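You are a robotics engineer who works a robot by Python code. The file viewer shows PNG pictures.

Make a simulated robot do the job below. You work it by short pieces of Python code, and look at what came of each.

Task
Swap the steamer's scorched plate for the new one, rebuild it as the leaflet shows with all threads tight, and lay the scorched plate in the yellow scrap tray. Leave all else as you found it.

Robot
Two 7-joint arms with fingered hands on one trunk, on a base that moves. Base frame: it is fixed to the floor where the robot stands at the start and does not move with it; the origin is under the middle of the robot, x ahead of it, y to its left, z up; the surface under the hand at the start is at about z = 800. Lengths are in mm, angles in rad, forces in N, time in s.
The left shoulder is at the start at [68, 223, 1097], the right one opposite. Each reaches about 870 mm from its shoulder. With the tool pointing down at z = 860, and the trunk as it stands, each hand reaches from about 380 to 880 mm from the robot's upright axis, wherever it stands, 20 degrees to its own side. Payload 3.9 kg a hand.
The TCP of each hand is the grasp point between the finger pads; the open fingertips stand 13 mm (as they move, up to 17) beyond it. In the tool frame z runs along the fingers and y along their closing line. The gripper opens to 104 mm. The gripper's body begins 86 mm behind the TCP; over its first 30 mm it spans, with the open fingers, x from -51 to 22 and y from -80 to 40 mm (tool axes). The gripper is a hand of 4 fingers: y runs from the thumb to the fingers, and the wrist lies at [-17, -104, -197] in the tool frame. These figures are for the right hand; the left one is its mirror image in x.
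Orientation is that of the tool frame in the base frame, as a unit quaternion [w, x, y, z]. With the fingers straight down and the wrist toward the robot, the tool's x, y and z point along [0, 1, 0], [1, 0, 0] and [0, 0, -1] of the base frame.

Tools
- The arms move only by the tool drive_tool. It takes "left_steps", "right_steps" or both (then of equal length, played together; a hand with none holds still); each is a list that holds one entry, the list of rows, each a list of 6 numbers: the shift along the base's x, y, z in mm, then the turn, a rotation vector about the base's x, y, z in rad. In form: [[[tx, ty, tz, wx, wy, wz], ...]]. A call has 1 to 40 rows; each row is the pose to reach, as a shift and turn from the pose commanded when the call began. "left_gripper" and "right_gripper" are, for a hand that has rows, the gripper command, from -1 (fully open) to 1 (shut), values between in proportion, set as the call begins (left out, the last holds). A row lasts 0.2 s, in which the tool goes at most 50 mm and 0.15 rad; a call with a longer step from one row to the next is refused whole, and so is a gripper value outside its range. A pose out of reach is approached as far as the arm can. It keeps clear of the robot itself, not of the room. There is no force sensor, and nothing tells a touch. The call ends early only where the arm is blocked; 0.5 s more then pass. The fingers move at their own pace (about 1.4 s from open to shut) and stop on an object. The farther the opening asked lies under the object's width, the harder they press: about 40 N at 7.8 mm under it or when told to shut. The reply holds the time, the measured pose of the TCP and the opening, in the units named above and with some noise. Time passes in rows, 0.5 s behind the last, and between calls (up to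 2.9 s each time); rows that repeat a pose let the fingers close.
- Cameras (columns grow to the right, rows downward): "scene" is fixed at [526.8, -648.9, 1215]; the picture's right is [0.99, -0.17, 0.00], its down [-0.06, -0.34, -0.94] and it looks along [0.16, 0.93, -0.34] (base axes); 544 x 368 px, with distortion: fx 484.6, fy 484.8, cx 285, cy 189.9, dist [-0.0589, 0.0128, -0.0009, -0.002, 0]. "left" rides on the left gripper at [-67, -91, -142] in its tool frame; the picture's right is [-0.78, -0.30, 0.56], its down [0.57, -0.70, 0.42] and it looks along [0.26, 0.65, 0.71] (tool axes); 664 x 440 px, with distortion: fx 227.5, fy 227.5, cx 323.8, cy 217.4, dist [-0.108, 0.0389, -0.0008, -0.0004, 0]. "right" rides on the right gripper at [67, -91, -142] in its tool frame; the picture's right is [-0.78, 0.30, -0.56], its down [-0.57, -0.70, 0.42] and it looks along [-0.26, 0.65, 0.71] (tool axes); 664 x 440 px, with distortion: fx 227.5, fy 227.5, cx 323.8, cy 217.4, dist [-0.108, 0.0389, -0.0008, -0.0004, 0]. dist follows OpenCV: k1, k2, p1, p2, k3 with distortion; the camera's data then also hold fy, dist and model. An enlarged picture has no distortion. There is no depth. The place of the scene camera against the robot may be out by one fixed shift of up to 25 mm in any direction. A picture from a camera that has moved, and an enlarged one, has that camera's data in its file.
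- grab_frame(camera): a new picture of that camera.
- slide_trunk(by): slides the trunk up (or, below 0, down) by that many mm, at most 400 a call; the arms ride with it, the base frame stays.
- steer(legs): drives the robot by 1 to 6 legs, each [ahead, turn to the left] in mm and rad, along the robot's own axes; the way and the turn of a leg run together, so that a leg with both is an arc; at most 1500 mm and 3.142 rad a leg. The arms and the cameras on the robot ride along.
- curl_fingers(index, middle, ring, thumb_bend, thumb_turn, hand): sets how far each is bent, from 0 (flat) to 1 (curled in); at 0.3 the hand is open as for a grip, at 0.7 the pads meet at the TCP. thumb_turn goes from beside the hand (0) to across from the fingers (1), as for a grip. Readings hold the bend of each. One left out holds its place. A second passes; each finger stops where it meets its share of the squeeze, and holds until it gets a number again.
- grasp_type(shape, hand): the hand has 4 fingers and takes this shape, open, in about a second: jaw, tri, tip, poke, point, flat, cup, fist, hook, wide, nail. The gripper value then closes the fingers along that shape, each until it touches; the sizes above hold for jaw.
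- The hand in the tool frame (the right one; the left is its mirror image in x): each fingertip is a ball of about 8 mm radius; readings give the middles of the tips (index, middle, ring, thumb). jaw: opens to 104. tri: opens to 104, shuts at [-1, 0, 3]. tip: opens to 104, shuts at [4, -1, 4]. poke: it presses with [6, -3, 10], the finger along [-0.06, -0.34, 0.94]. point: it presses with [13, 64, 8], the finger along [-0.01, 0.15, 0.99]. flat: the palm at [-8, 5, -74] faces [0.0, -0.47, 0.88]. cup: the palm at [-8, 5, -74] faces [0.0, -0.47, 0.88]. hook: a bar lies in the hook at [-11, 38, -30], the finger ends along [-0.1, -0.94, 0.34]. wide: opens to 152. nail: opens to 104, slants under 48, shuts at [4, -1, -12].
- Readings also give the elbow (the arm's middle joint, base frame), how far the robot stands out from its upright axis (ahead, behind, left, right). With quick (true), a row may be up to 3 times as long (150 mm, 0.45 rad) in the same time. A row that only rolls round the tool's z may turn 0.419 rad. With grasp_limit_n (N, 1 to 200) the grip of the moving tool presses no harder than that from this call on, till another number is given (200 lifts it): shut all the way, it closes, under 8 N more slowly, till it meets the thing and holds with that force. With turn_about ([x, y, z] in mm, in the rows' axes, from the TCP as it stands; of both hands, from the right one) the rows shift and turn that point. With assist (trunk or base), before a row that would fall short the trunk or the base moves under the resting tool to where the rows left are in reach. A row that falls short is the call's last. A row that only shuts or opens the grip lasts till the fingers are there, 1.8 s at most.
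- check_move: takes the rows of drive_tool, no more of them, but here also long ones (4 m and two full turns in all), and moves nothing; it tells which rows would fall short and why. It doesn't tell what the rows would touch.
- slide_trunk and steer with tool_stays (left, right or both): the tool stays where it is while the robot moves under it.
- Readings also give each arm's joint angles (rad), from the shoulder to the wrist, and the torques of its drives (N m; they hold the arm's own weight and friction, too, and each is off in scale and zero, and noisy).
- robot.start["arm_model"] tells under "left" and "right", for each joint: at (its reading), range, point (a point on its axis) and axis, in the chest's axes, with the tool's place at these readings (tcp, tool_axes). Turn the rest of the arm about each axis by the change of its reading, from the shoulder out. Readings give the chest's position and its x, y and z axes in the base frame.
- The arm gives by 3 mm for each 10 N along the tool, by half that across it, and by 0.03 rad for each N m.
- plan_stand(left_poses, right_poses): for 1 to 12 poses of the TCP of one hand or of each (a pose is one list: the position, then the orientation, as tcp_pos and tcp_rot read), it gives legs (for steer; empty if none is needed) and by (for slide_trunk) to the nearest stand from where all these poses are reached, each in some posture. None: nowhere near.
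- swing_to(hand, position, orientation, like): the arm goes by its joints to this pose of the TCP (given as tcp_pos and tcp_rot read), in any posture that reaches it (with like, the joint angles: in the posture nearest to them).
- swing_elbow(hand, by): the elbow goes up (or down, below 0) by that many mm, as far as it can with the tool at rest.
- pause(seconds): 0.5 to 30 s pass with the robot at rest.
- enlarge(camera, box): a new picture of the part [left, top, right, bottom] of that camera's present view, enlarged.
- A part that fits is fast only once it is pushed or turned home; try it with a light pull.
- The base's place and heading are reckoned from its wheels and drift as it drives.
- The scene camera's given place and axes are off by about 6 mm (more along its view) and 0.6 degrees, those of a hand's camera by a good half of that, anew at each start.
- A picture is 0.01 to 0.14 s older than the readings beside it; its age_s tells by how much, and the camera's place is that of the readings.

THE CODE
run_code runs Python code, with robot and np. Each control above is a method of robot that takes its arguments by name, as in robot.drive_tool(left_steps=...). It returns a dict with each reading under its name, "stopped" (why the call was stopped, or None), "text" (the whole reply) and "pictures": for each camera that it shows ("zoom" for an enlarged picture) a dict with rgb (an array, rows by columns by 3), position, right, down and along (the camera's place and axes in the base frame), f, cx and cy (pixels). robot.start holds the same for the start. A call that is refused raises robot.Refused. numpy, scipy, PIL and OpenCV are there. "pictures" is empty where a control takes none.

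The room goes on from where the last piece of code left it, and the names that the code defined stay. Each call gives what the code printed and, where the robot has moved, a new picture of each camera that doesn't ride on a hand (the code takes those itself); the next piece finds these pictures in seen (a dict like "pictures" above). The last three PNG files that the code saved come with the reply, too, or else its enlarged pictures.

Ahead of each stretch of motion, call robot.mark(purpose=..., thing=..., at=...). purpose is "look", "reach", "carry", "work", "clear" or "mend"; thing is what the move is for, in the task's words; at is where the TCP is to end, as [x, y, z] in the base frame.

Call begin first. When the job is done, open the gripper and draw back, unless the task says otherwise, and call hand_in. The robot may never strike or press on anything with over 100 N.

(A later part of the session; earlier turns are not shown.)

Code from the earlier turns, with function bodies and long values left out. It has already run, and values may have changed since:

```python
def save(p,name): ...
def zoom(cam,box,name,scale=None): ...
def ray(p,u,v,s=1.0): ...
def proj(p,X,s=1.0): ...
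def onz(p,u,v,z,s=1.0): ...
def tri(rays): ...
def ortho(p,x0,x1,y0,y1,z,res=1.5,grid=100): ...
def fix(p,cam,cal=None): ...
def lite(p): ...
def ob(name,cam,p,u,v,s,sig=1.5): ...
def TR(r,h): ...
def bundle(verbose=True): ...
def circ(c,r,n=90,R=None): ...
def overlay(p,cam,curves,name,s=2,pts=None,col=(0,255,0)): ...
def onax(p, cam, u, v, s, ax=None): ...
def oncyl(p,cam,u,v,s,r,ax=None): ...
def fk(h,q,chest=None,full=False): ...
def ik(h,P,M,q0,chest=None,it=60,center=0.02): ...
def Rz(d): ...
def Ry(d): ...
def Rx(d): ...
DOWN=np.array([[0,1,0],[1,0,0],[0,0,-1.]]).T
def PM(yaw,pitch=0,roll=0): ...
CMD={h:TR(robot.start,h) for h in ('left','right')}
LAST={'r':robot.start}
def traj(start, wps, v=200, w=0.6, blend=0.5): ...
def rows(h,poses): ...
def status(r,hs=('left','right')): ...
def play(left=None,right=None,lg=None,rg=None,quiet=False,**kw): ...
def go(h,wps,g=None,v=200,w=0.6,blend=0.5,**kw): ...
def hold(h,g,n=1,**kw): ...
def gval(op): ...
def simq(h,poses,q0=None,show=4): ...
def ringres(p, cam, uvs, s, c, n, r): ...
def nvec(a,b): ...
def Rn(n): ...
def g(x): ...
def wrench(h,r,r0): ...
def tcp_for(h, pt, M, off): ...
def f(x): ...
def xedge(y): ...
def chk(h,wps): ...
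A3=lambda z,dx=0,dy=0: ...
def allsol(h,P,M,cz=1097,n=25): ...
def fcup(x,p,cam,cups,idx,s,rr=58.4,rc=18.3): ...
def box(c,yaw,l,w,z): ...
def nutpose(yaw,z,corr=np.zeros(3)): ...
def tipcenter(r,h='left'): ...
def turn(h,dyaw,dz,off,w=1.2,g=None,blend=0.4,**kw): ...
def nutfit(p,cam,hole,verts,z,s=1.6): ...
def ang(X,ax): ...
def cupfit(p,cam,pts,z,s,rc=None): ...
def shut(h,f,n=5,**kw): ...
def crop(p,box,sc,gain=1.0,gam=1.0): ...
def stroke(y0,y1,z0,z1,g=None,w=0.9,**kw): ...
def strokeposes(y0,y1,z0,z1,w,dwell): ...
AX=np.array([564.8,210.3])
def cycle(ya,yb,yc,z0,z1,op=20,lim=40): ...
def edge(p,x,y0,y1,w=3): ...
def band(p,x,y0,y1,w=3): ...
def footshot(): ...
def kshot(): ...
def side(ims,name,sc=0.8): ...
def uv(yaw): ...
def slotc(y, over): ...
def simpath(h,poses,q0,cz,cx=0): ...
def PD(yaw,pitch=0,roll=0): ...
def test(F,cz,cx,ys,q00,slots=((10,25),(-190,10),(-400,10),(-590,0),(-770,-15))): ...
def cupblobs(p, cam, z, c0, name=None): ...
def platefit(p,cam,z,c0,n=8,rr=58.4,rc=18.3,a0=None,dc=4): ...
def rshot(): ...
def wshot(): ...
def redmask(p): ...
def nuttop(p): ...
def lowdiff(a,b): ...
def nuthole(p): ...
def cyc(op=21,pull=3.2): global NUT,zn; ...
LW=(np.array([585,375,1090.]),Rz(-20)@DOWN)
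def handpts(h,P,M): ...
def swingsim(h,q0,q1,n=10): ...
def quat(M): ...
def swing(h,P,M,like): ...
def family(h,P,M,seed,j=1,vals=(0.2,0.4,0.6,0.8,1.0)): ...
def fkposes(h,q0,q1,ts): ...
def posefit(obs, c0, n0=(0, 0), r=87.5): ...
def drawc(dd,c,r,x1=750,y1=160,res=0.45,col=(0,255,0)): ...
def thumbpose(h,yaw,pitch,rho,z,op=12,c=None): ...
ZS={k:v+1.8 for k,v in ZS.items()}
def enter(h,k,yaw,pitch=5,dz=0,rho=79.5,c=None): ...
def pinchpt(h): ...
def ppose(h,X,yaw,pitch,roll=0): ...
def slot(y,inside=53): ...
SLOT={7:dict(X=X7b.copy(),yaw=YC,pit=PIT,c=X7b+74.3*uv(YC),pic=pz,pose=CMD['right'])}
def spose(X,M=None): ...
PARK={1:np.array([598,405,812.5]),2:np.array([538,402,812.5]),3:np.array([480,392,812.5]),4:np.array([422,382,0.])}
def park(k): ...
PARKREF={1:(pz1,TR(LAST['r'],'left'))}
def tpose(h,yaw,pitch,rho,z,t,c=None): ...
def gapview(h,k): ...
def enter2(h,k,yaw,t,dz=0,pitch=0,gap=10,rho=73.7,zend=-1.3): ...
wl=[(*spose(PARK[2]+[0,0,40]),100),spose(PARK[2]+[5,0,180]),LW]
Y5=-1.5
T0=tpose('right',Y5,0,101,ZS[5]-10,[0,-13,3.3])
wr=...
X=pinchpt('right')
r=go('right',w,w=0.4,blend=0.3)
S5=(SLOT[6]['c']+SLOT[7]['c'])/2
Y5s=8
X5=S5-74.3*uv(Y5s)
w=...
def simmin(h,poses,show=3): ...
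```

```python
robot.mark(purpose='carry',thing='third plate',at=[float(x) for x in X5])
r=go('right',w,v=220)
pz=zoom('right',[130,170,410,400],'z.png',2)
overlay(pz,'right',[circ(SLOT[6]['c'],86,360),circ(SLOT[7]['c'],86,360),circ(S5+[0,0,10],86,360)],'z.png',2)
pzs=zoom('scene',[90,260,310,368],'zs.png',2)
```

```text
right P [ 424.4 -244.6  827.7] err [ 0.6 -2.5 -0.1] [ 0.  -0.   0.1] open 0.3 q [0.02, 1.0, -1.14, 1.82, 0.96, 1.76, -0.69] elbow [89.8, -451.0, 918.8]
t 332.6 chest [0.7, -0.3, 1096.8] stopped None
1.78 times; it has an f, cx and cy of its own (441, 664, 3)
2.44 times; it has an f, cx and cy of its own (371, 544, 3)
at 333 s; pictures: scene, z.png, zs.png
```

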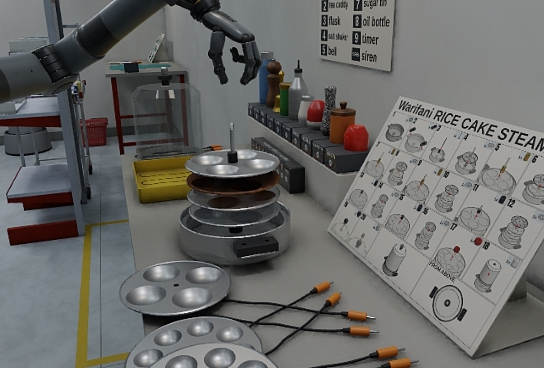

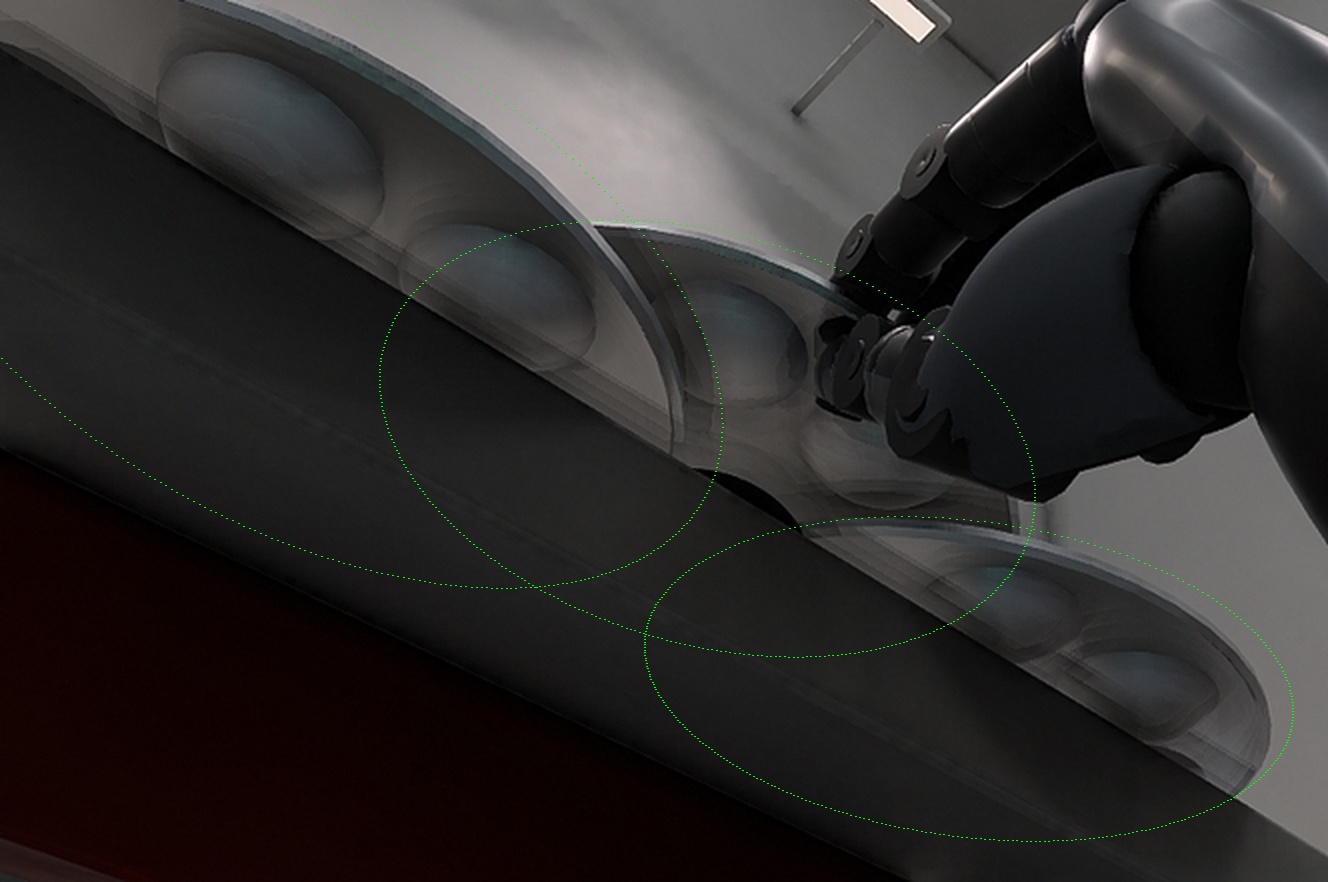

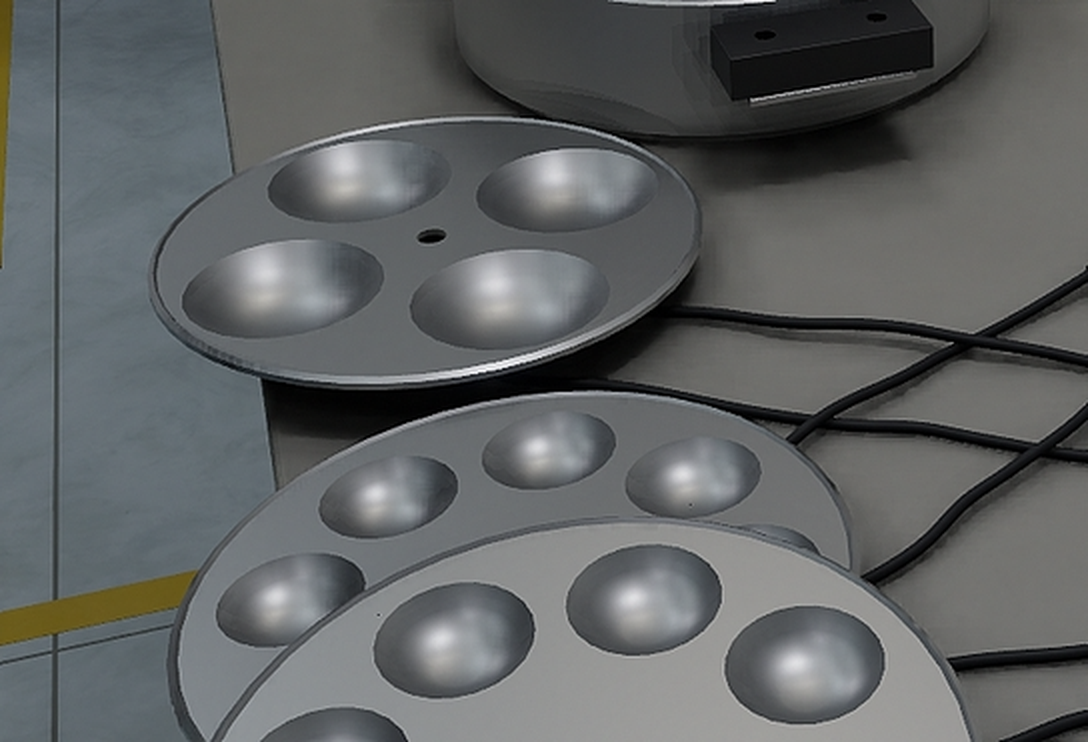

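```python
X5b=X5+[0,0,-2]
go('right',[(*ppose('right',X5b,Y5s,17),25)],blend=0.2)
pz0=zoom('right',[130,170,410,400],'z0.png',1)
robot.mark(purpose='clear',thing='third plate',at=[float(x) for x in X5b-35*uv(Y5s)])
hold('right',gval(18),2,quiet=True)
go('right',[(*ppose('right',X5b-32*uv(Y5s),Y5s,12),80)],blend=0.2)
pz=zoom('right',[130,170,410,400],'z.png',2)
SLOT[5]=dict(X=X5b.copy(),yaw=Y5s,pit=17,c=X5b+74.3*uv(Y5s),pic=pz,pose=CMD['right'])
pzs=zoom('scene',[90,260,310,368],'zs.png',2)
```

```text
right P [ 423.4 -241.6  817.9] err [-0.4  0.5  2.1] [-0.1 -0.1 -0.2] open 0.3 q [0.03, 0.97, -1.15, 1.77, 0.96, 1.78, -0.67] elbow [91.1, -444.1, 912.2]
t 333.5 chest [0.5, -0.2, 1096.8] stopped None
1.78 times; it has an f, cx and cy of its own (441, 664, 3)
right P [ 391.6 -247.2  816.2] err [-0.4 -0.6  0.2] [-0.1  0.  -0.2] open 18.5 q [-0.07, 1.06, -1.15, 1.9, 0.96, 1.74, -0.71] elbow [65.2, -462.4, 929.1]
t 336.5 chest [0.4, -0.2, 1096.8] stopped None
1.78 times; it has an f, cx and cy of its own (441, 664, 3)
2.44 times; it has an f, cx and cy of its own (371, 544, 3)
at 337 s; pictures: scene, z0.png, z.png, zs.png
```

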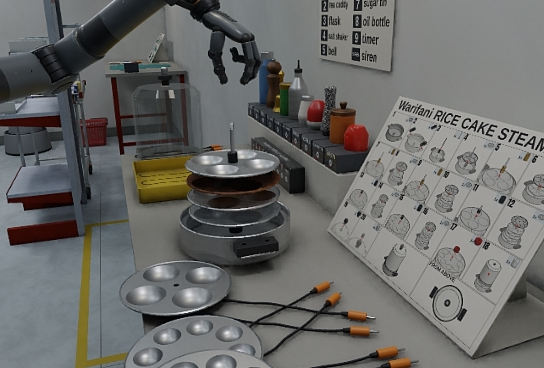

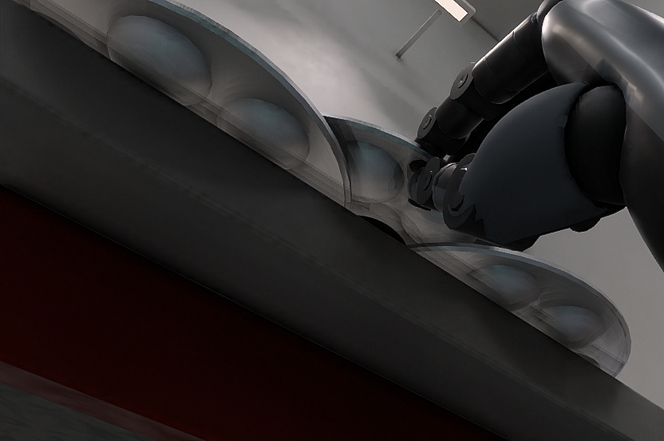

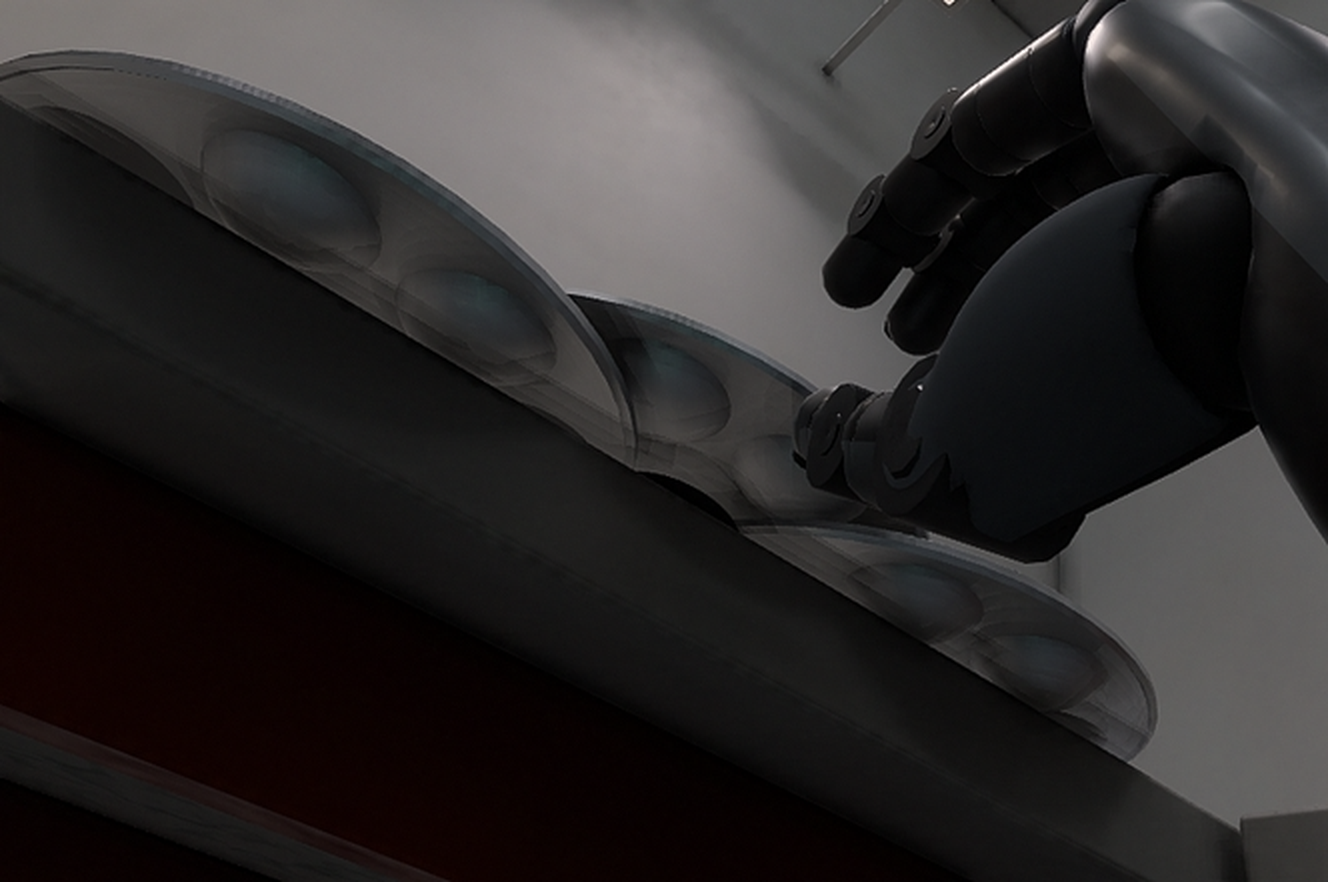

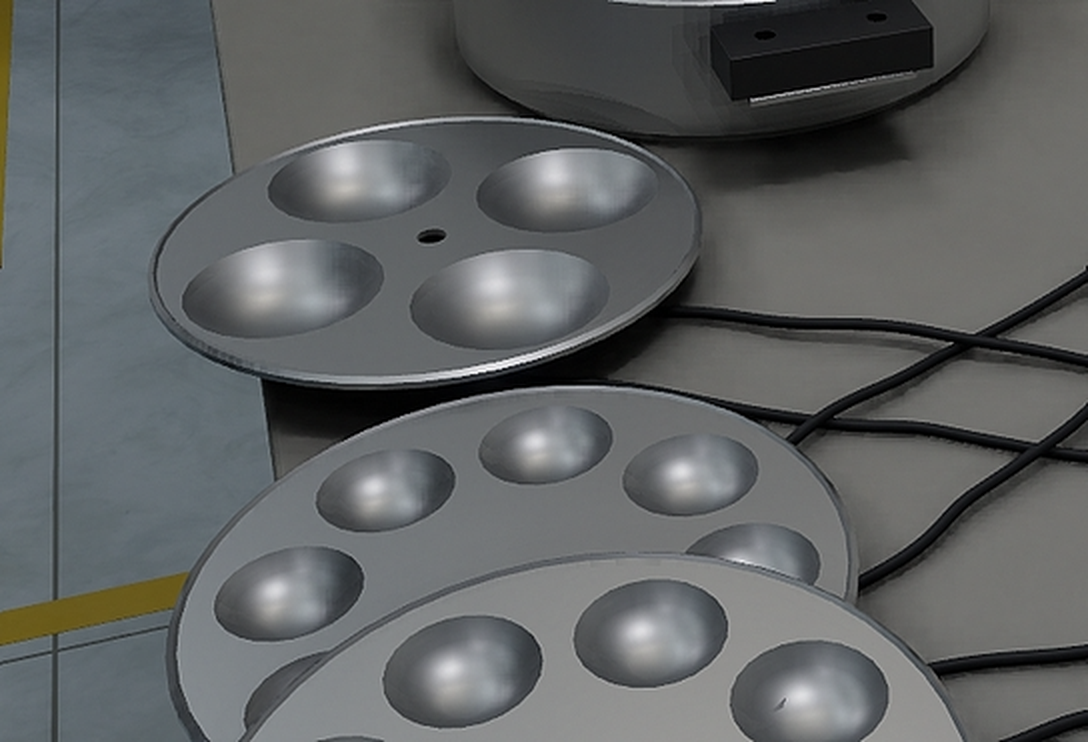

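```python
robot.mark(purpose='reach',thing='black spacer',at=[*map(float,AX),975.])
w=[spose(A3(1075,3,12)),(*spose(A3(1045)),120),(*spose(A3(971.2)),90)]
assert chk('left',w)
go('left',w,g=gval(30),v=200,blend=0.35,quiet=True)
r=hold('left',gval(9),3); print(r['left_fingertips'])
zs=zoom('scene',[185,90,285,175],'zs0.png',2)
robot.mark(purpose='carry',thing='black spacer',at=[float(x) for x in PARK[3]])
r=go('left',[(*spose(A3(1058)),70)],blend=0.3); print(r['left_fingertips'])
zs=zoom('scene',[195,85,265,140],'zs.png',1)
pz=zoom('left',[280,200,400,310],'zl.png',1)
```

```text
every row is in reach
left P [564.  210.  974.7] err [0.6 0.5 0.2] [ 0.1  0.1 -0. ] open 11.7 q [0.69, 1.25, -0.44, 2.17, 1.17, -1.33, 0.61] elbow [216.7, 476.2, 1050.6]
t 341.1 chest [0.4, -0.4, 1096.8] stopped None
[[-8.1, 13.4, 3.7], [11.1, 10.8, 3.0], [30.5, -7.0, -61.9], [0.3, -12.7, 2.4]]
4.35 times; it has an f, cx and cy of its own (371, 544, 3)
left P [ 563.9  210.1 1061.9] err [0.5 0.6 0.6] [ 0.1  0.1 -0. ] open 10.5 q [0.9, 1.25, -0.39, 2.1, 1.34, -1.49, 0.59] elbow [240.7, 468.2, 1087.9]
t 343.2 chest [0.4, -0.3, 1096.8] stopped None
[[-7.8, 12.0, 4.4], [10.9, 11.6, 2.9], [29.7, -5.0, -63.6], [-0.1, -14.1, 2.7]]
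6.71 times; it has an f, cx and cy of its own (371, 544, 3)
3.89 times; it has an f, cx and cy of its own (441, 664, 3)
at 343 s; pictures: scene, zs0.png, zs.png, zl.png
```

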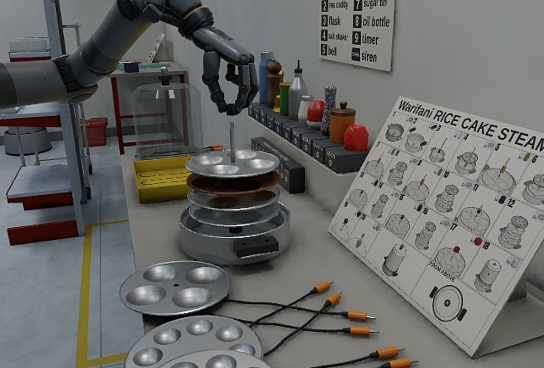

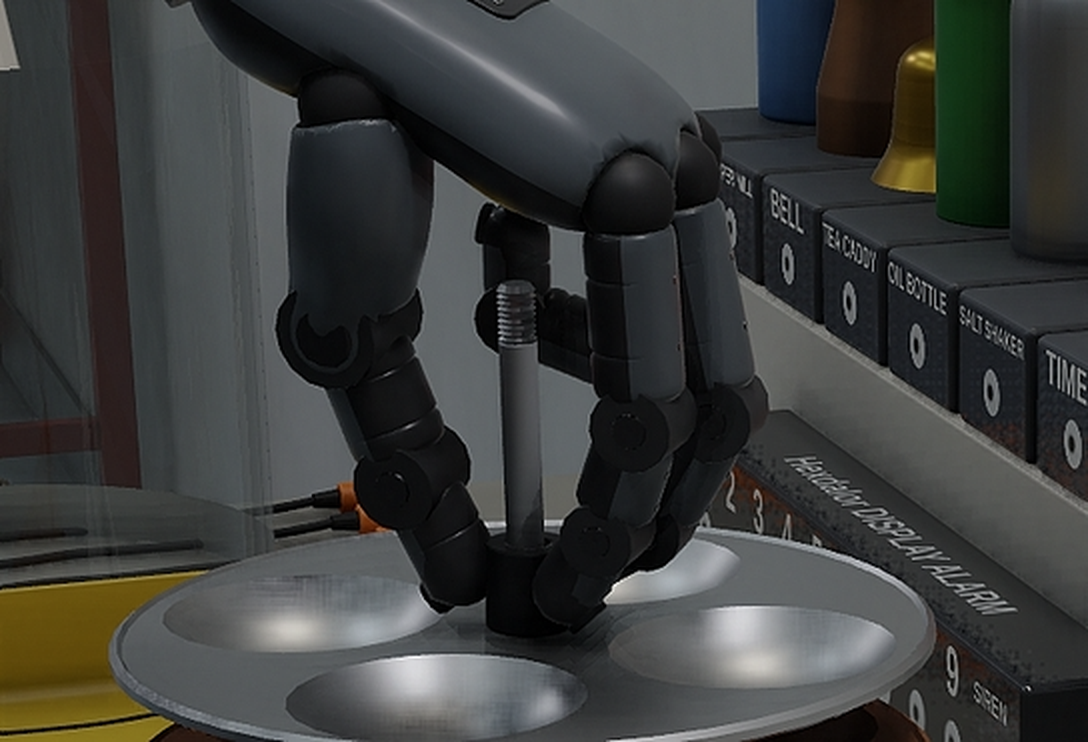

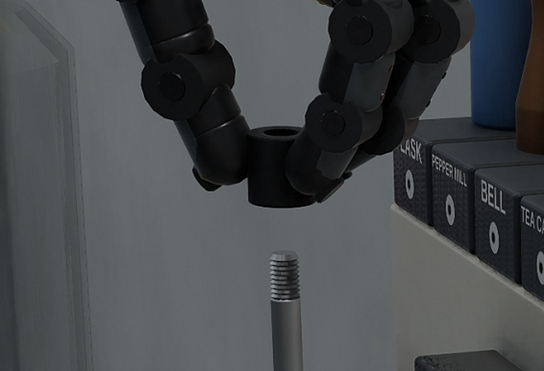

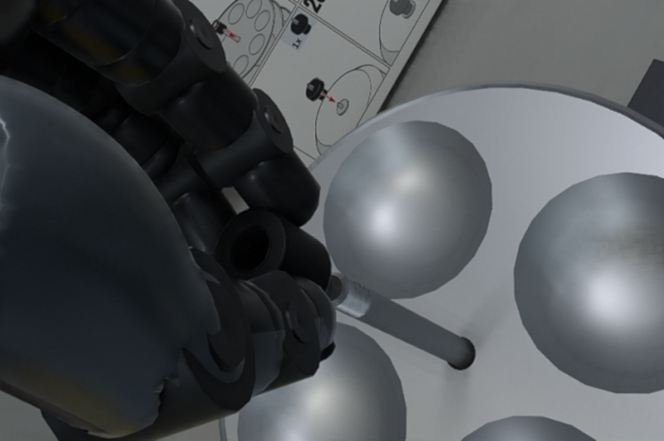

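```python
PARK[3][2]=812.5
park(3)
robot.mark(purpose='clear',thing='black spacer',at=[585,375,1090])
hold('left',gval(28),2,quiet=True)
pz1=zoom('left',[280,200,400,310],'zl1.png',1)
PARKREF[3]=(pz1,TR(LAST['r'],'left'))
ps2=robot.enlarge(camera='scene',box=[175,135,290,195])['pictures']['zoom']
print(platefit(ps2,'scene',ZS[4]+1,AX,n=4,rr=50.3,rc=30,a0=62,dc=3))
```

```text
every row is in reach
left P [479.4 392.1 816.7] err [0.8 0.9 0.9] [ 0.1  0.1 -0. ] open 11.1 q [-0.28, 1.12, 0.18, 2.16, 1.13, -1.07, 0.03] elbow [37.8, 484.5, 976.0]
t 346.7 chest [0.4, -0.3, 1096.8] stopped None
3.89 times; it has an f, cx and cy of its own (441, 664, 3)
(array([564.98, 210.49,  64.8 ]), np.float64(4.641037953608095))
at 348 s; pictures: scene, zl1.png
```

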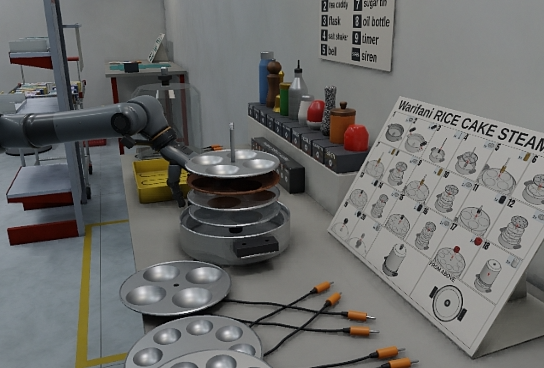

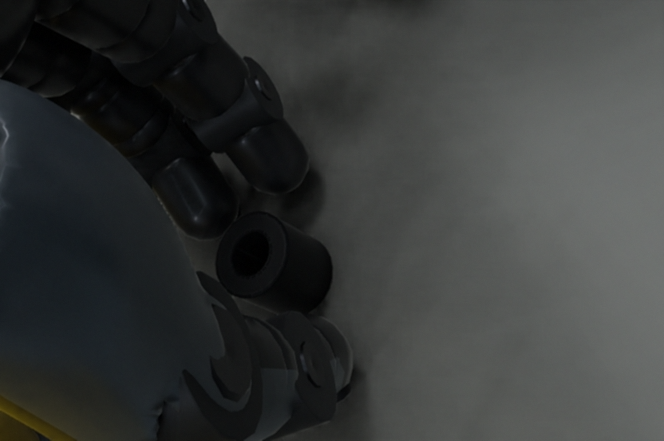

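```python
Y4=14
T0=tpose('right',Y4,0,101,ZS[4]-12,[0,-13.2,3.2])
wr=[(np.array([385,-225,870.]),PD(8,8)),(np.array([390,30,930.]),PD(10,2)),(T0[0]-30*uv(Y4)+[0,-10,-3],PD(Y4,0)),(*T0,100)]
wl=[(*spose(PARK[3]+[0,0,40]),100),spose(PARK[3]+[25,5,180]),LW]
robot.mark(purpose='reach',thing='fourth plate',at=[float(x) for x in T0[0]+26*uv(Y4)])
if chk('right',wr) and chk('left',wl):
    play(left=traj(CMD['left'],wl,220),right=traj(CMD['right'],wr,220),rg=gval(9))
    p=gapview('right',4)
```

```text
every row is in reach
every row is in reach
left P [ 586.2  376.6 1089.5] err [ 1.2  1.6 -0.5] [0.  0.2 0.1] open 26.8 q [0.75, 1.4, -0.18, 1.76, 1.53, -1.47, 0.14] elbow [198.9, 488.4, 1103.8]
right P [464.  185.4 961.4] err [0.3 0.3 1.7] [0.  0.  0.3] open 8.5 q [0.26, 0.06, -1.18, 1.88, 1.28, 1.0, -1.57] elbow [157.8, -206.2, 821.8]
t 351.5 chest [-0.3, 0.1, 1097.6] stopped None
6.01 times; it has an f, cx and cy of its own (371, 544, 3)
thumb [466.59 186.57 948.2 ] rho 101.03456529631518 [[7.8, 11.8, 3.1], [-10.9, 12.2, 3.3], [-30.5, -7.0, -54.3], [0.5, -13.2, 2.8]]
at 352 s; pictures: scene, zs.png
```

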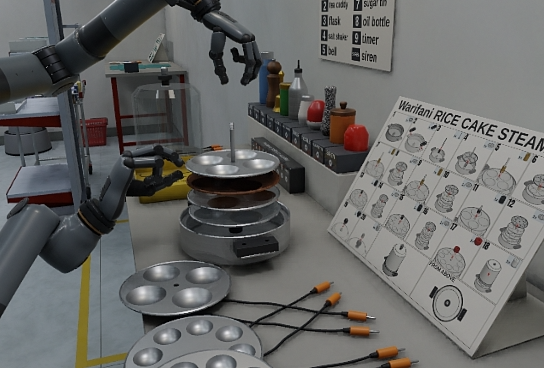

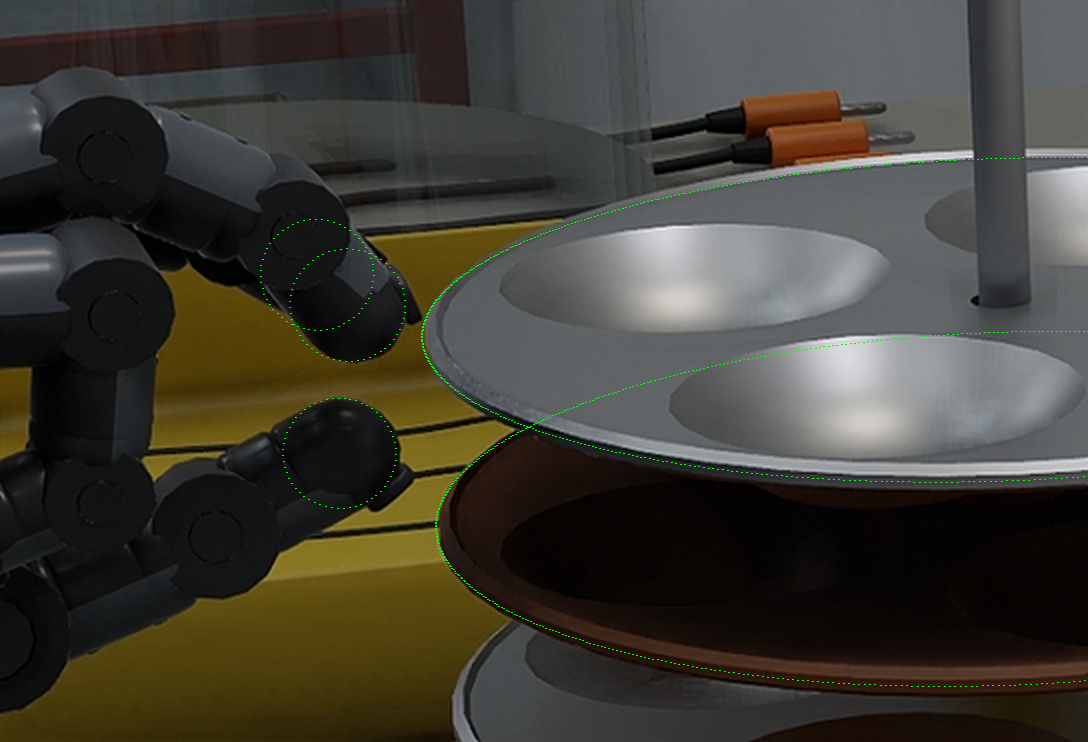

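```python
def enter4(h,k,yaw,t,dz=0,pitch=0,rho=73.7):
    z=ZS[k]+dz
    return [(*tpose(h,yaw,pitch,92,z-12,t),50),(*tpose(h,yaw,pitch,84,z-11,t),35),(*tpose(h,yaw,pitch,rho,z-8,t),35)]
go('right',enter4('right',4,Y4,[0,-13.2,3.1],dz=-0.5),blend=0.1)
r=shut('right',40,3)
z0=zoom('scene',[160,125,290,195],'z1.png',1)
X=pinchpt('right'); X4S=X.copy(); print(X,np.linalg.norm(X[:2]-AX))
robot.mark(purpose='carry',thing='fourth plate',at=[520,-150,1060])
w=[ppose('right',X+[0,0,12],Y4,10),(*ppose('right',X+[0,0,36],Y4,18),45),(*ppose('right',[X[0],X[1],1064],Y4,18),55)]
assert chk('right',w)
r=go('right',w,w=0.4,blend=0.3)
print(r['right_fingertips'])
z1=zoom('scene',[150,90,290,200],'z2.png',2)
pl=zoom('left',[380,60,640,270],'zl.png',2)
```

```text
right P [490.9 193.1 964.7] err [0.6 1.4 1.5] [ 0.1 -0.   0.3] open 8.5 q [0.32, 0.03, -1.13, 1.82, 1.32, 0.98, -1.55] elbow [173.7, -201.0, 823.6]
t 352.8 chest [-0.3, 0.1, 1097.3] stopped None
shut right 0.0 [[7.2, 7.6, 4.6], [-10.9, 6.0, 2.5], [-29.7, -7.4, -59.8], [0.5, -5.6, 2.1]] t 354.1
4.17 times; it has an f, cx and cy of its own (371, 544, 3)
[492.95 191.35 964.7 ] 74.30672917037863
every row is in reach
right P [ 491.3  193.  1062.7] err [0.5 1.1 0.9] [ 0.1  0.1 -0.1] open 0.0 q [0.5, 0.01, -1.11, 1.77, 1.12, 1.05, -1.42] elbow [221.4, -186.0, 849.0]
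t 357.0 chest [-0.3, 0.7, 1095.8] stopped None
[[7.2, 7.6, 4.6], [-11.0, 7.7, 4.4], [-29.5, -3.2, -64.7], [0.0, -4.3, 1.6]]
3.36 times; it has an f, cx and cy of its own (371, 544, 3)
1.95 times; it has an f, cx and cy of its own (441, 664, 3)
at 357 s; pictures: scene, z1.png, z2.png, zl.png
```

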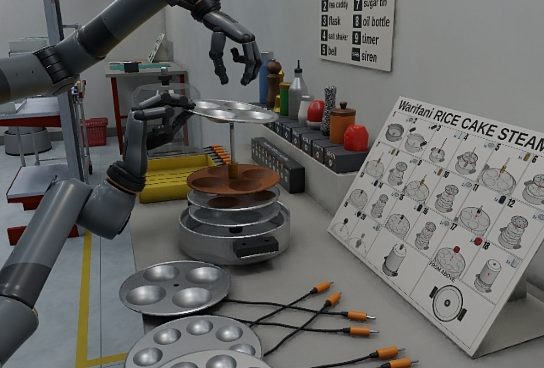

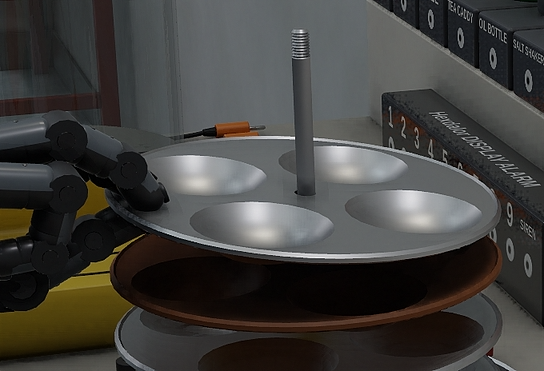

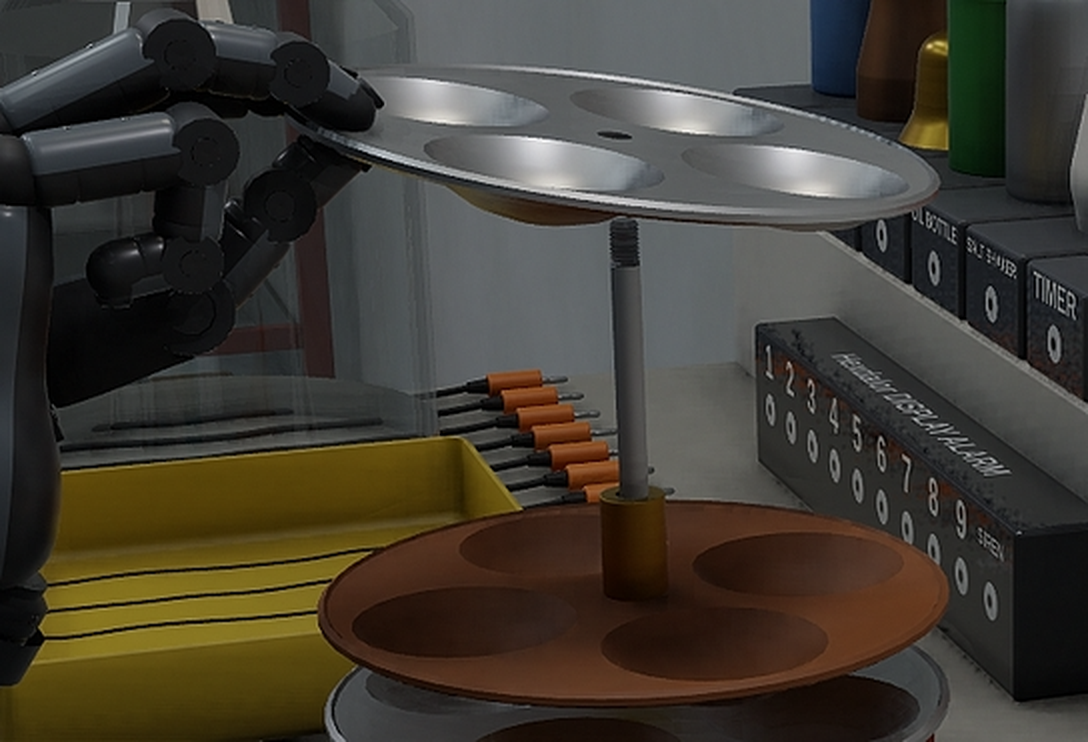

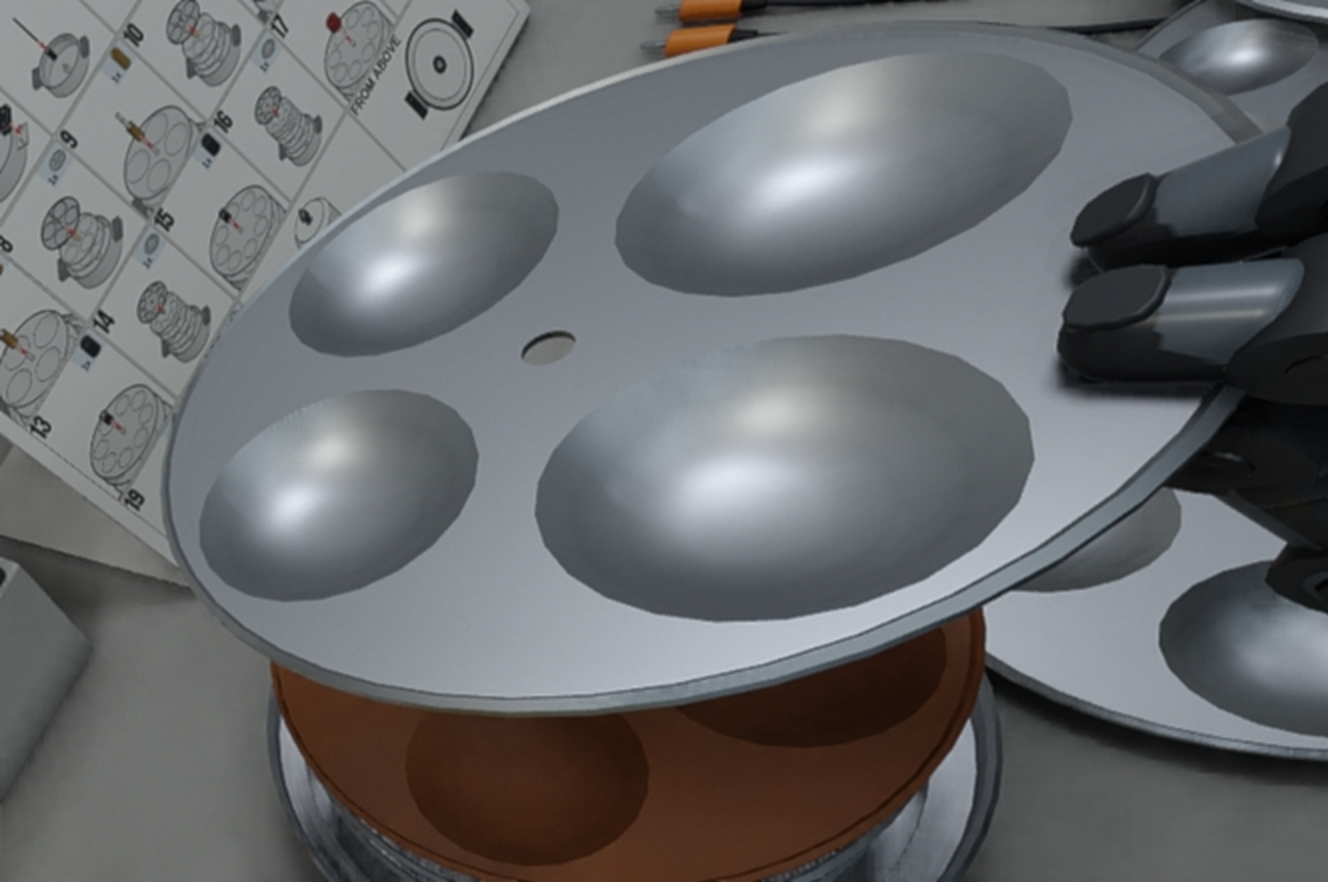

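```python
X4H=np.array([432,-235,890.])
wr=[(*ppose('right',[X[0],X[1]-3,1080],Y4,19),80),ppose('right',[475,70,1078],12,20),ppose('right',[445,-150,960],10,20),ppose('right',X4H,8,20)]
assert chk('right',wr)
robot.mark(purpose='carry',thing='fourth plate',at=[float(x) for x in X4H])
go('right',wr,v=200)
P4REF=zoom('right',[170,190,390,390],'z4.png',1)
MB=PD(-20,-97)
robot.mark(purpose='reach',thing='brass spacer',at=[*map(float,AX),956.])
w=[spose(A3(1075,3,12)),(*spose(A3(1045)),120),(*spose(A3(1000),MB),90),(*spose(A3(960),MB),70)]
assert chk('left',w)
r=go('left',w,g=gval(28),v=200,blend=0.35)
zs=zoom('scene',[185,105,285,190],'zs0.png',2)
pz=zoom('left',[280,200,400,310],'zl.png',2)
```

```text
every row is in reach
right P [ 430.8 -235.3  887.8] err [ 0.8 -1.   0.1] [ 0.1 -0.1  0.1] open 0.0 q [-0.08, 1.03, -0.96, 1.99, 0.92, 1.64, -0.7] elbow [67.4, -458.9, 927.9]
t 360.7 chest [-0.2, 0.3, 1096.3] stopped None
2.05 times; it has an f, cx and cy of its own (441, 664, 3)
every row is in reach
left P [565.1 210.9 963.2] err [ 1.3  1.5 -0.2] [-0.2 -0.   0.3] open 26.8 q [0.78, 1.19, -0.51, 2.09, 1.22, -1.44, 0.58] elbow [237.9, 460.3, 1051.8]
t 363.6 chest [-0.3, 0.2, 1096.3] stopped None
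4.36 times; it has an f, cx and cy of its own (371, 544, 3)
3.89 times; it has an f, cx and cy of its own (441, 664, 3)
at 364 s; pictures: scene, z4.png, zs0.png, zl.png
```

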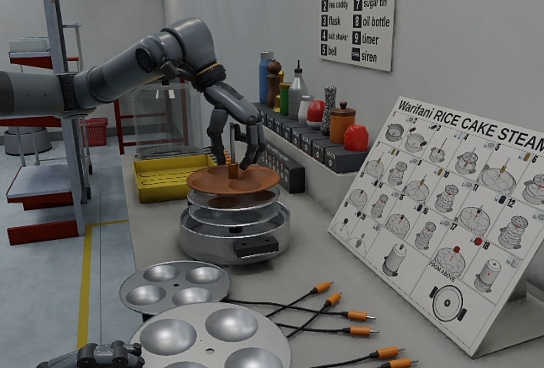

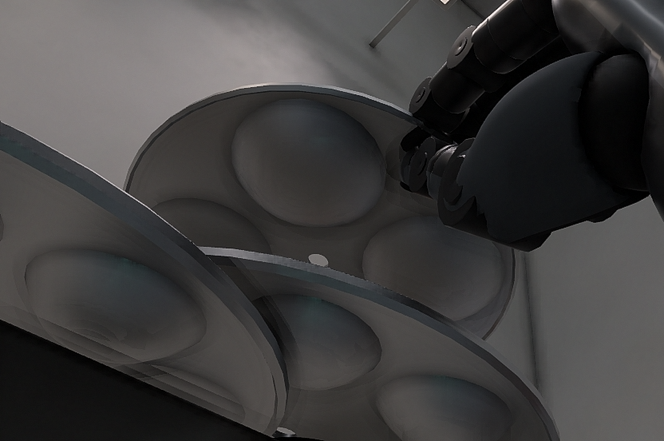

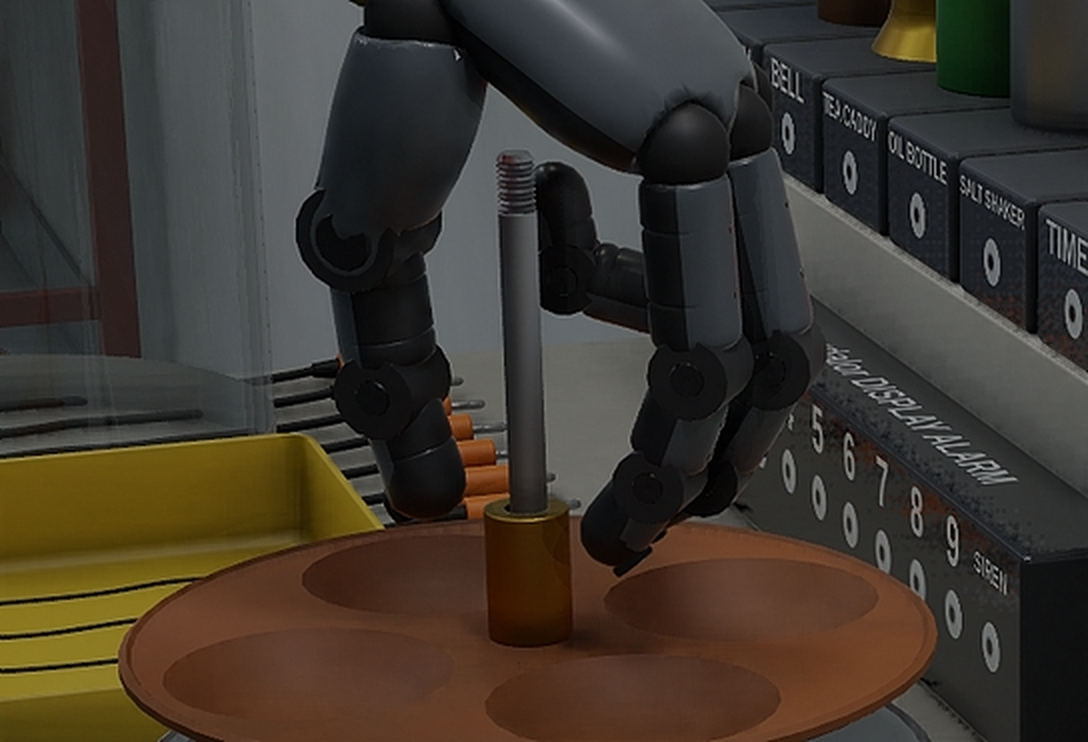

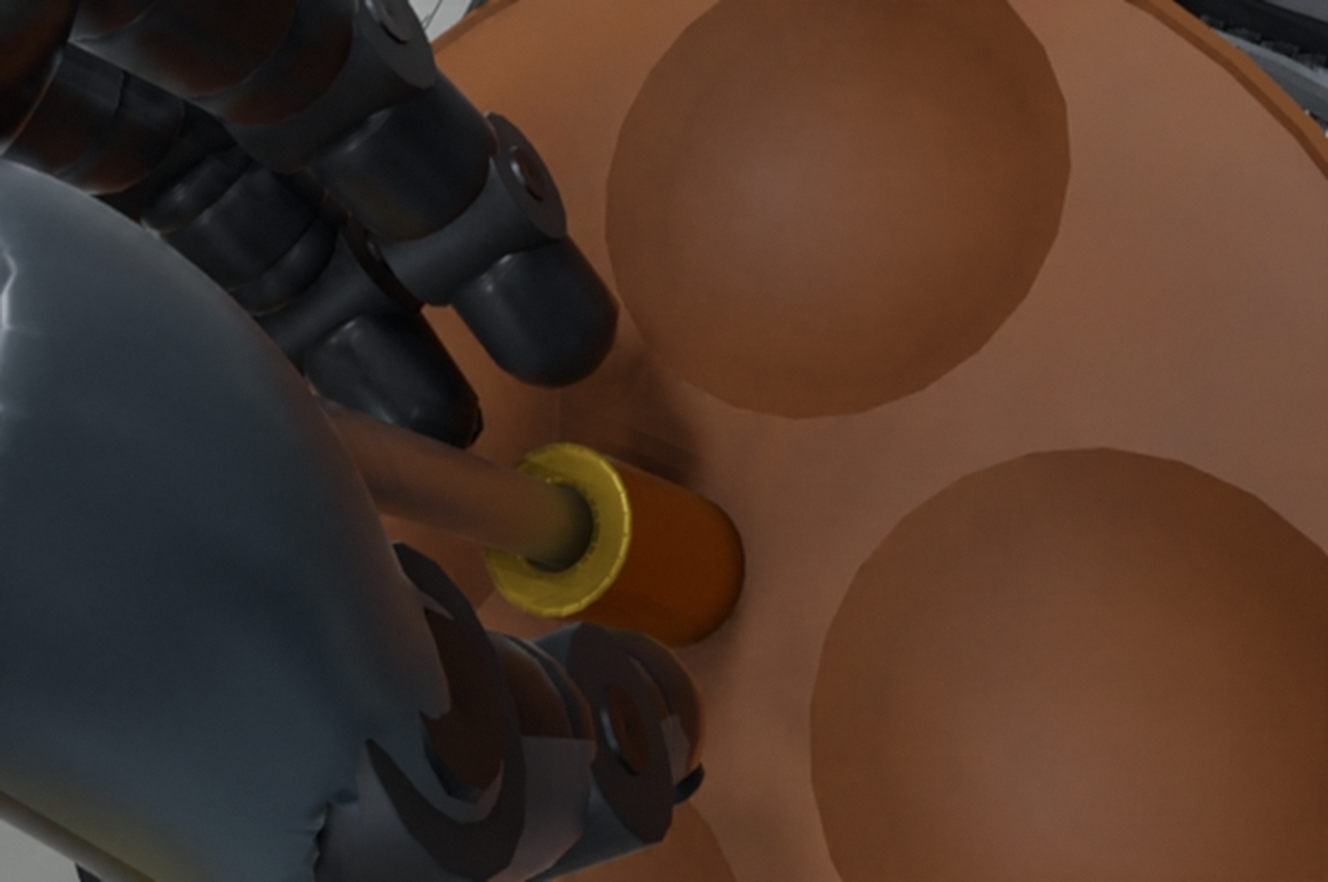

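```python
go('left',[(*spose(A3(952),MB),30)],blend=0.2,quiet=True)
r=hold('left',gval(9),3); print(r['left_fingertips'])
zs=zoom('scene',[185,105,285,190],'zs0.png',2)
robot.mark(purpose='carry',thing='brass spacer',at=[422,382,826])
r=go('left',[(*spose(A3(965),MB),40),(*spose(A3(1005)),60),(*spose(A3(1068)),70)],blend=0.3); print(r['left_fingertips'])
zs=zoom('scene',[195,80,265,135],'zs.png',2)
pz=zoom('left',[280,200,400,310],'zl.png',1)
```

```text
left P [563.9 210.9 954.4] err [ 0.1  1.5 -1. ] [-0.2 -0.1  0.2] open 12.0 q [0.76, 1.19, -0.52, 2.1, 1.21, -1.42, 0.58] elbow [235.1, 466.1, 1049.3]
t 366.3 chest [-0.7, 0.2, 1096.2] stopped None
[[-8.1, 12.1, 3.5], [11.0, 10.5, 2.3], [30.3, -7.9, -63.2], [-0.4, -13.0, 2.3]]
4.36 times; it has an f, cx and cy of its own (371, 544, 3)
left P [ 564.6  210.1 1071.8] err [1.2 0.6 0.5] [ 0.1 -0.1 -0.1] open 7.8 q [0.92, 1.25, -0.39, 2.08, 1.35, -1.51, 0.58] elbow [243.7, 463.9, 1089.5]
t 369.0 chest [0.5, 0.8, 1095.6] stopped None
[[-8.1, 12.1, 3.5], [10.9, 12.3, 3.8], [29.9, -6.6, -53.7], [-0.2, -13.8, 3.2]]
6.71 times; it has an f, cx and cy of its own (371, 544, 3)
3.89 times; it has an f, cx and cy of its own (441, 664, 3)
at 369 s; pictures: scene, zs0.png, zs.png, zl.png
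```

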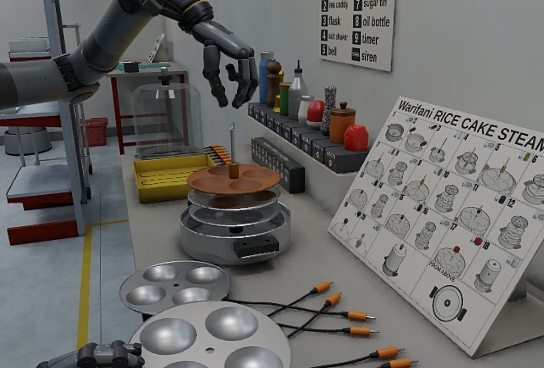

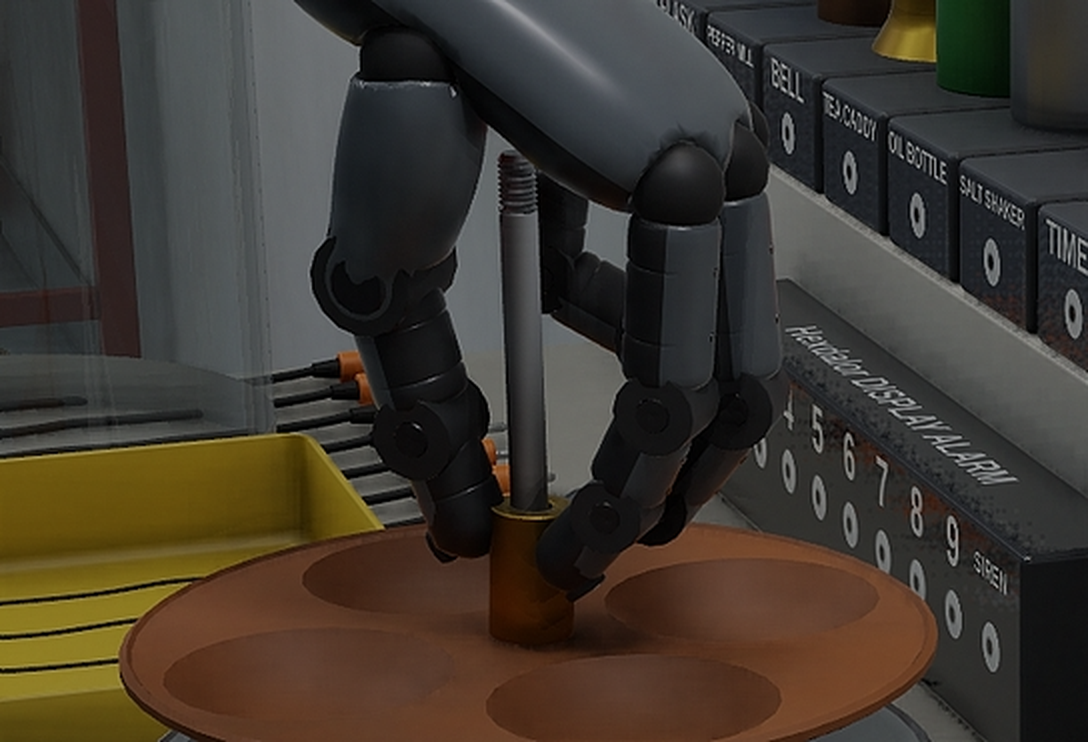

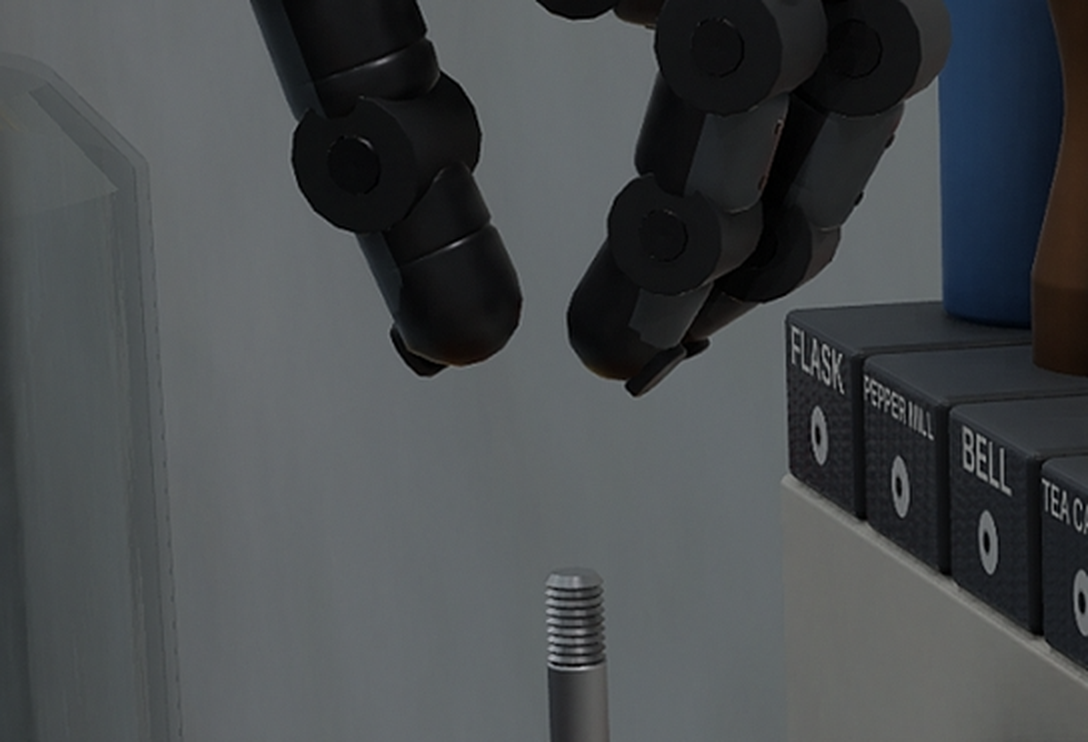

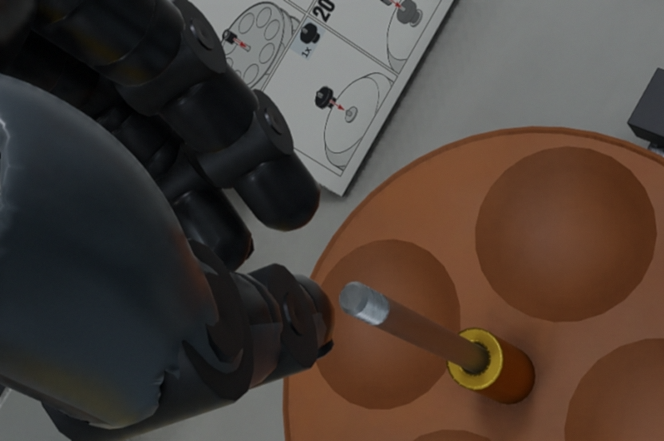

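```python
MT=Rz(-20)@Rx(-25)@DOWN
robot.mark(purpose='mend',thing='brass spacer',at=[*map(float,AX),948.])
AXL=np.array([-0.7,-0.9,0])   # the left arm lands this much beyond its aim here
w=[(*spose(A3(1045)+AXL,Rz(-20)@Rx(-8)@DOWN),100),(*spose(A3(1000)+AXL,MT),90),(*spose(A3(945.5)+AXL,MT),70)]
assert chk('left',w)
r=go('left',w,g=gval(28),blend=0.35)
zs=zoom('scene',[185,105,285,190],'zs0.png',2)
pz=zoom('left',[230,150,430,330],'zl.png',2)
```

```text
every row is in reach
left P [563.3 211.2 948. ] err [ 0.   1.2 -1. ] [ 0.2 -0.   0.1] open 26.5 q [0.48, 1.17, -0.23, 2.03, 1.49, -1.18, 0.49] elbow [192.2, 473.5, 1013.4]
t 371.5 chest [0.3, 0.8, 1095.6] stopped None
4.36 times; it has an f, cx and cy of its own (371, 544, 3)
2.35 times; it has an f, cx and cy of its own (441, 664, 3)
at 371 s; pictures: scene, zs0.png, zl.png
```

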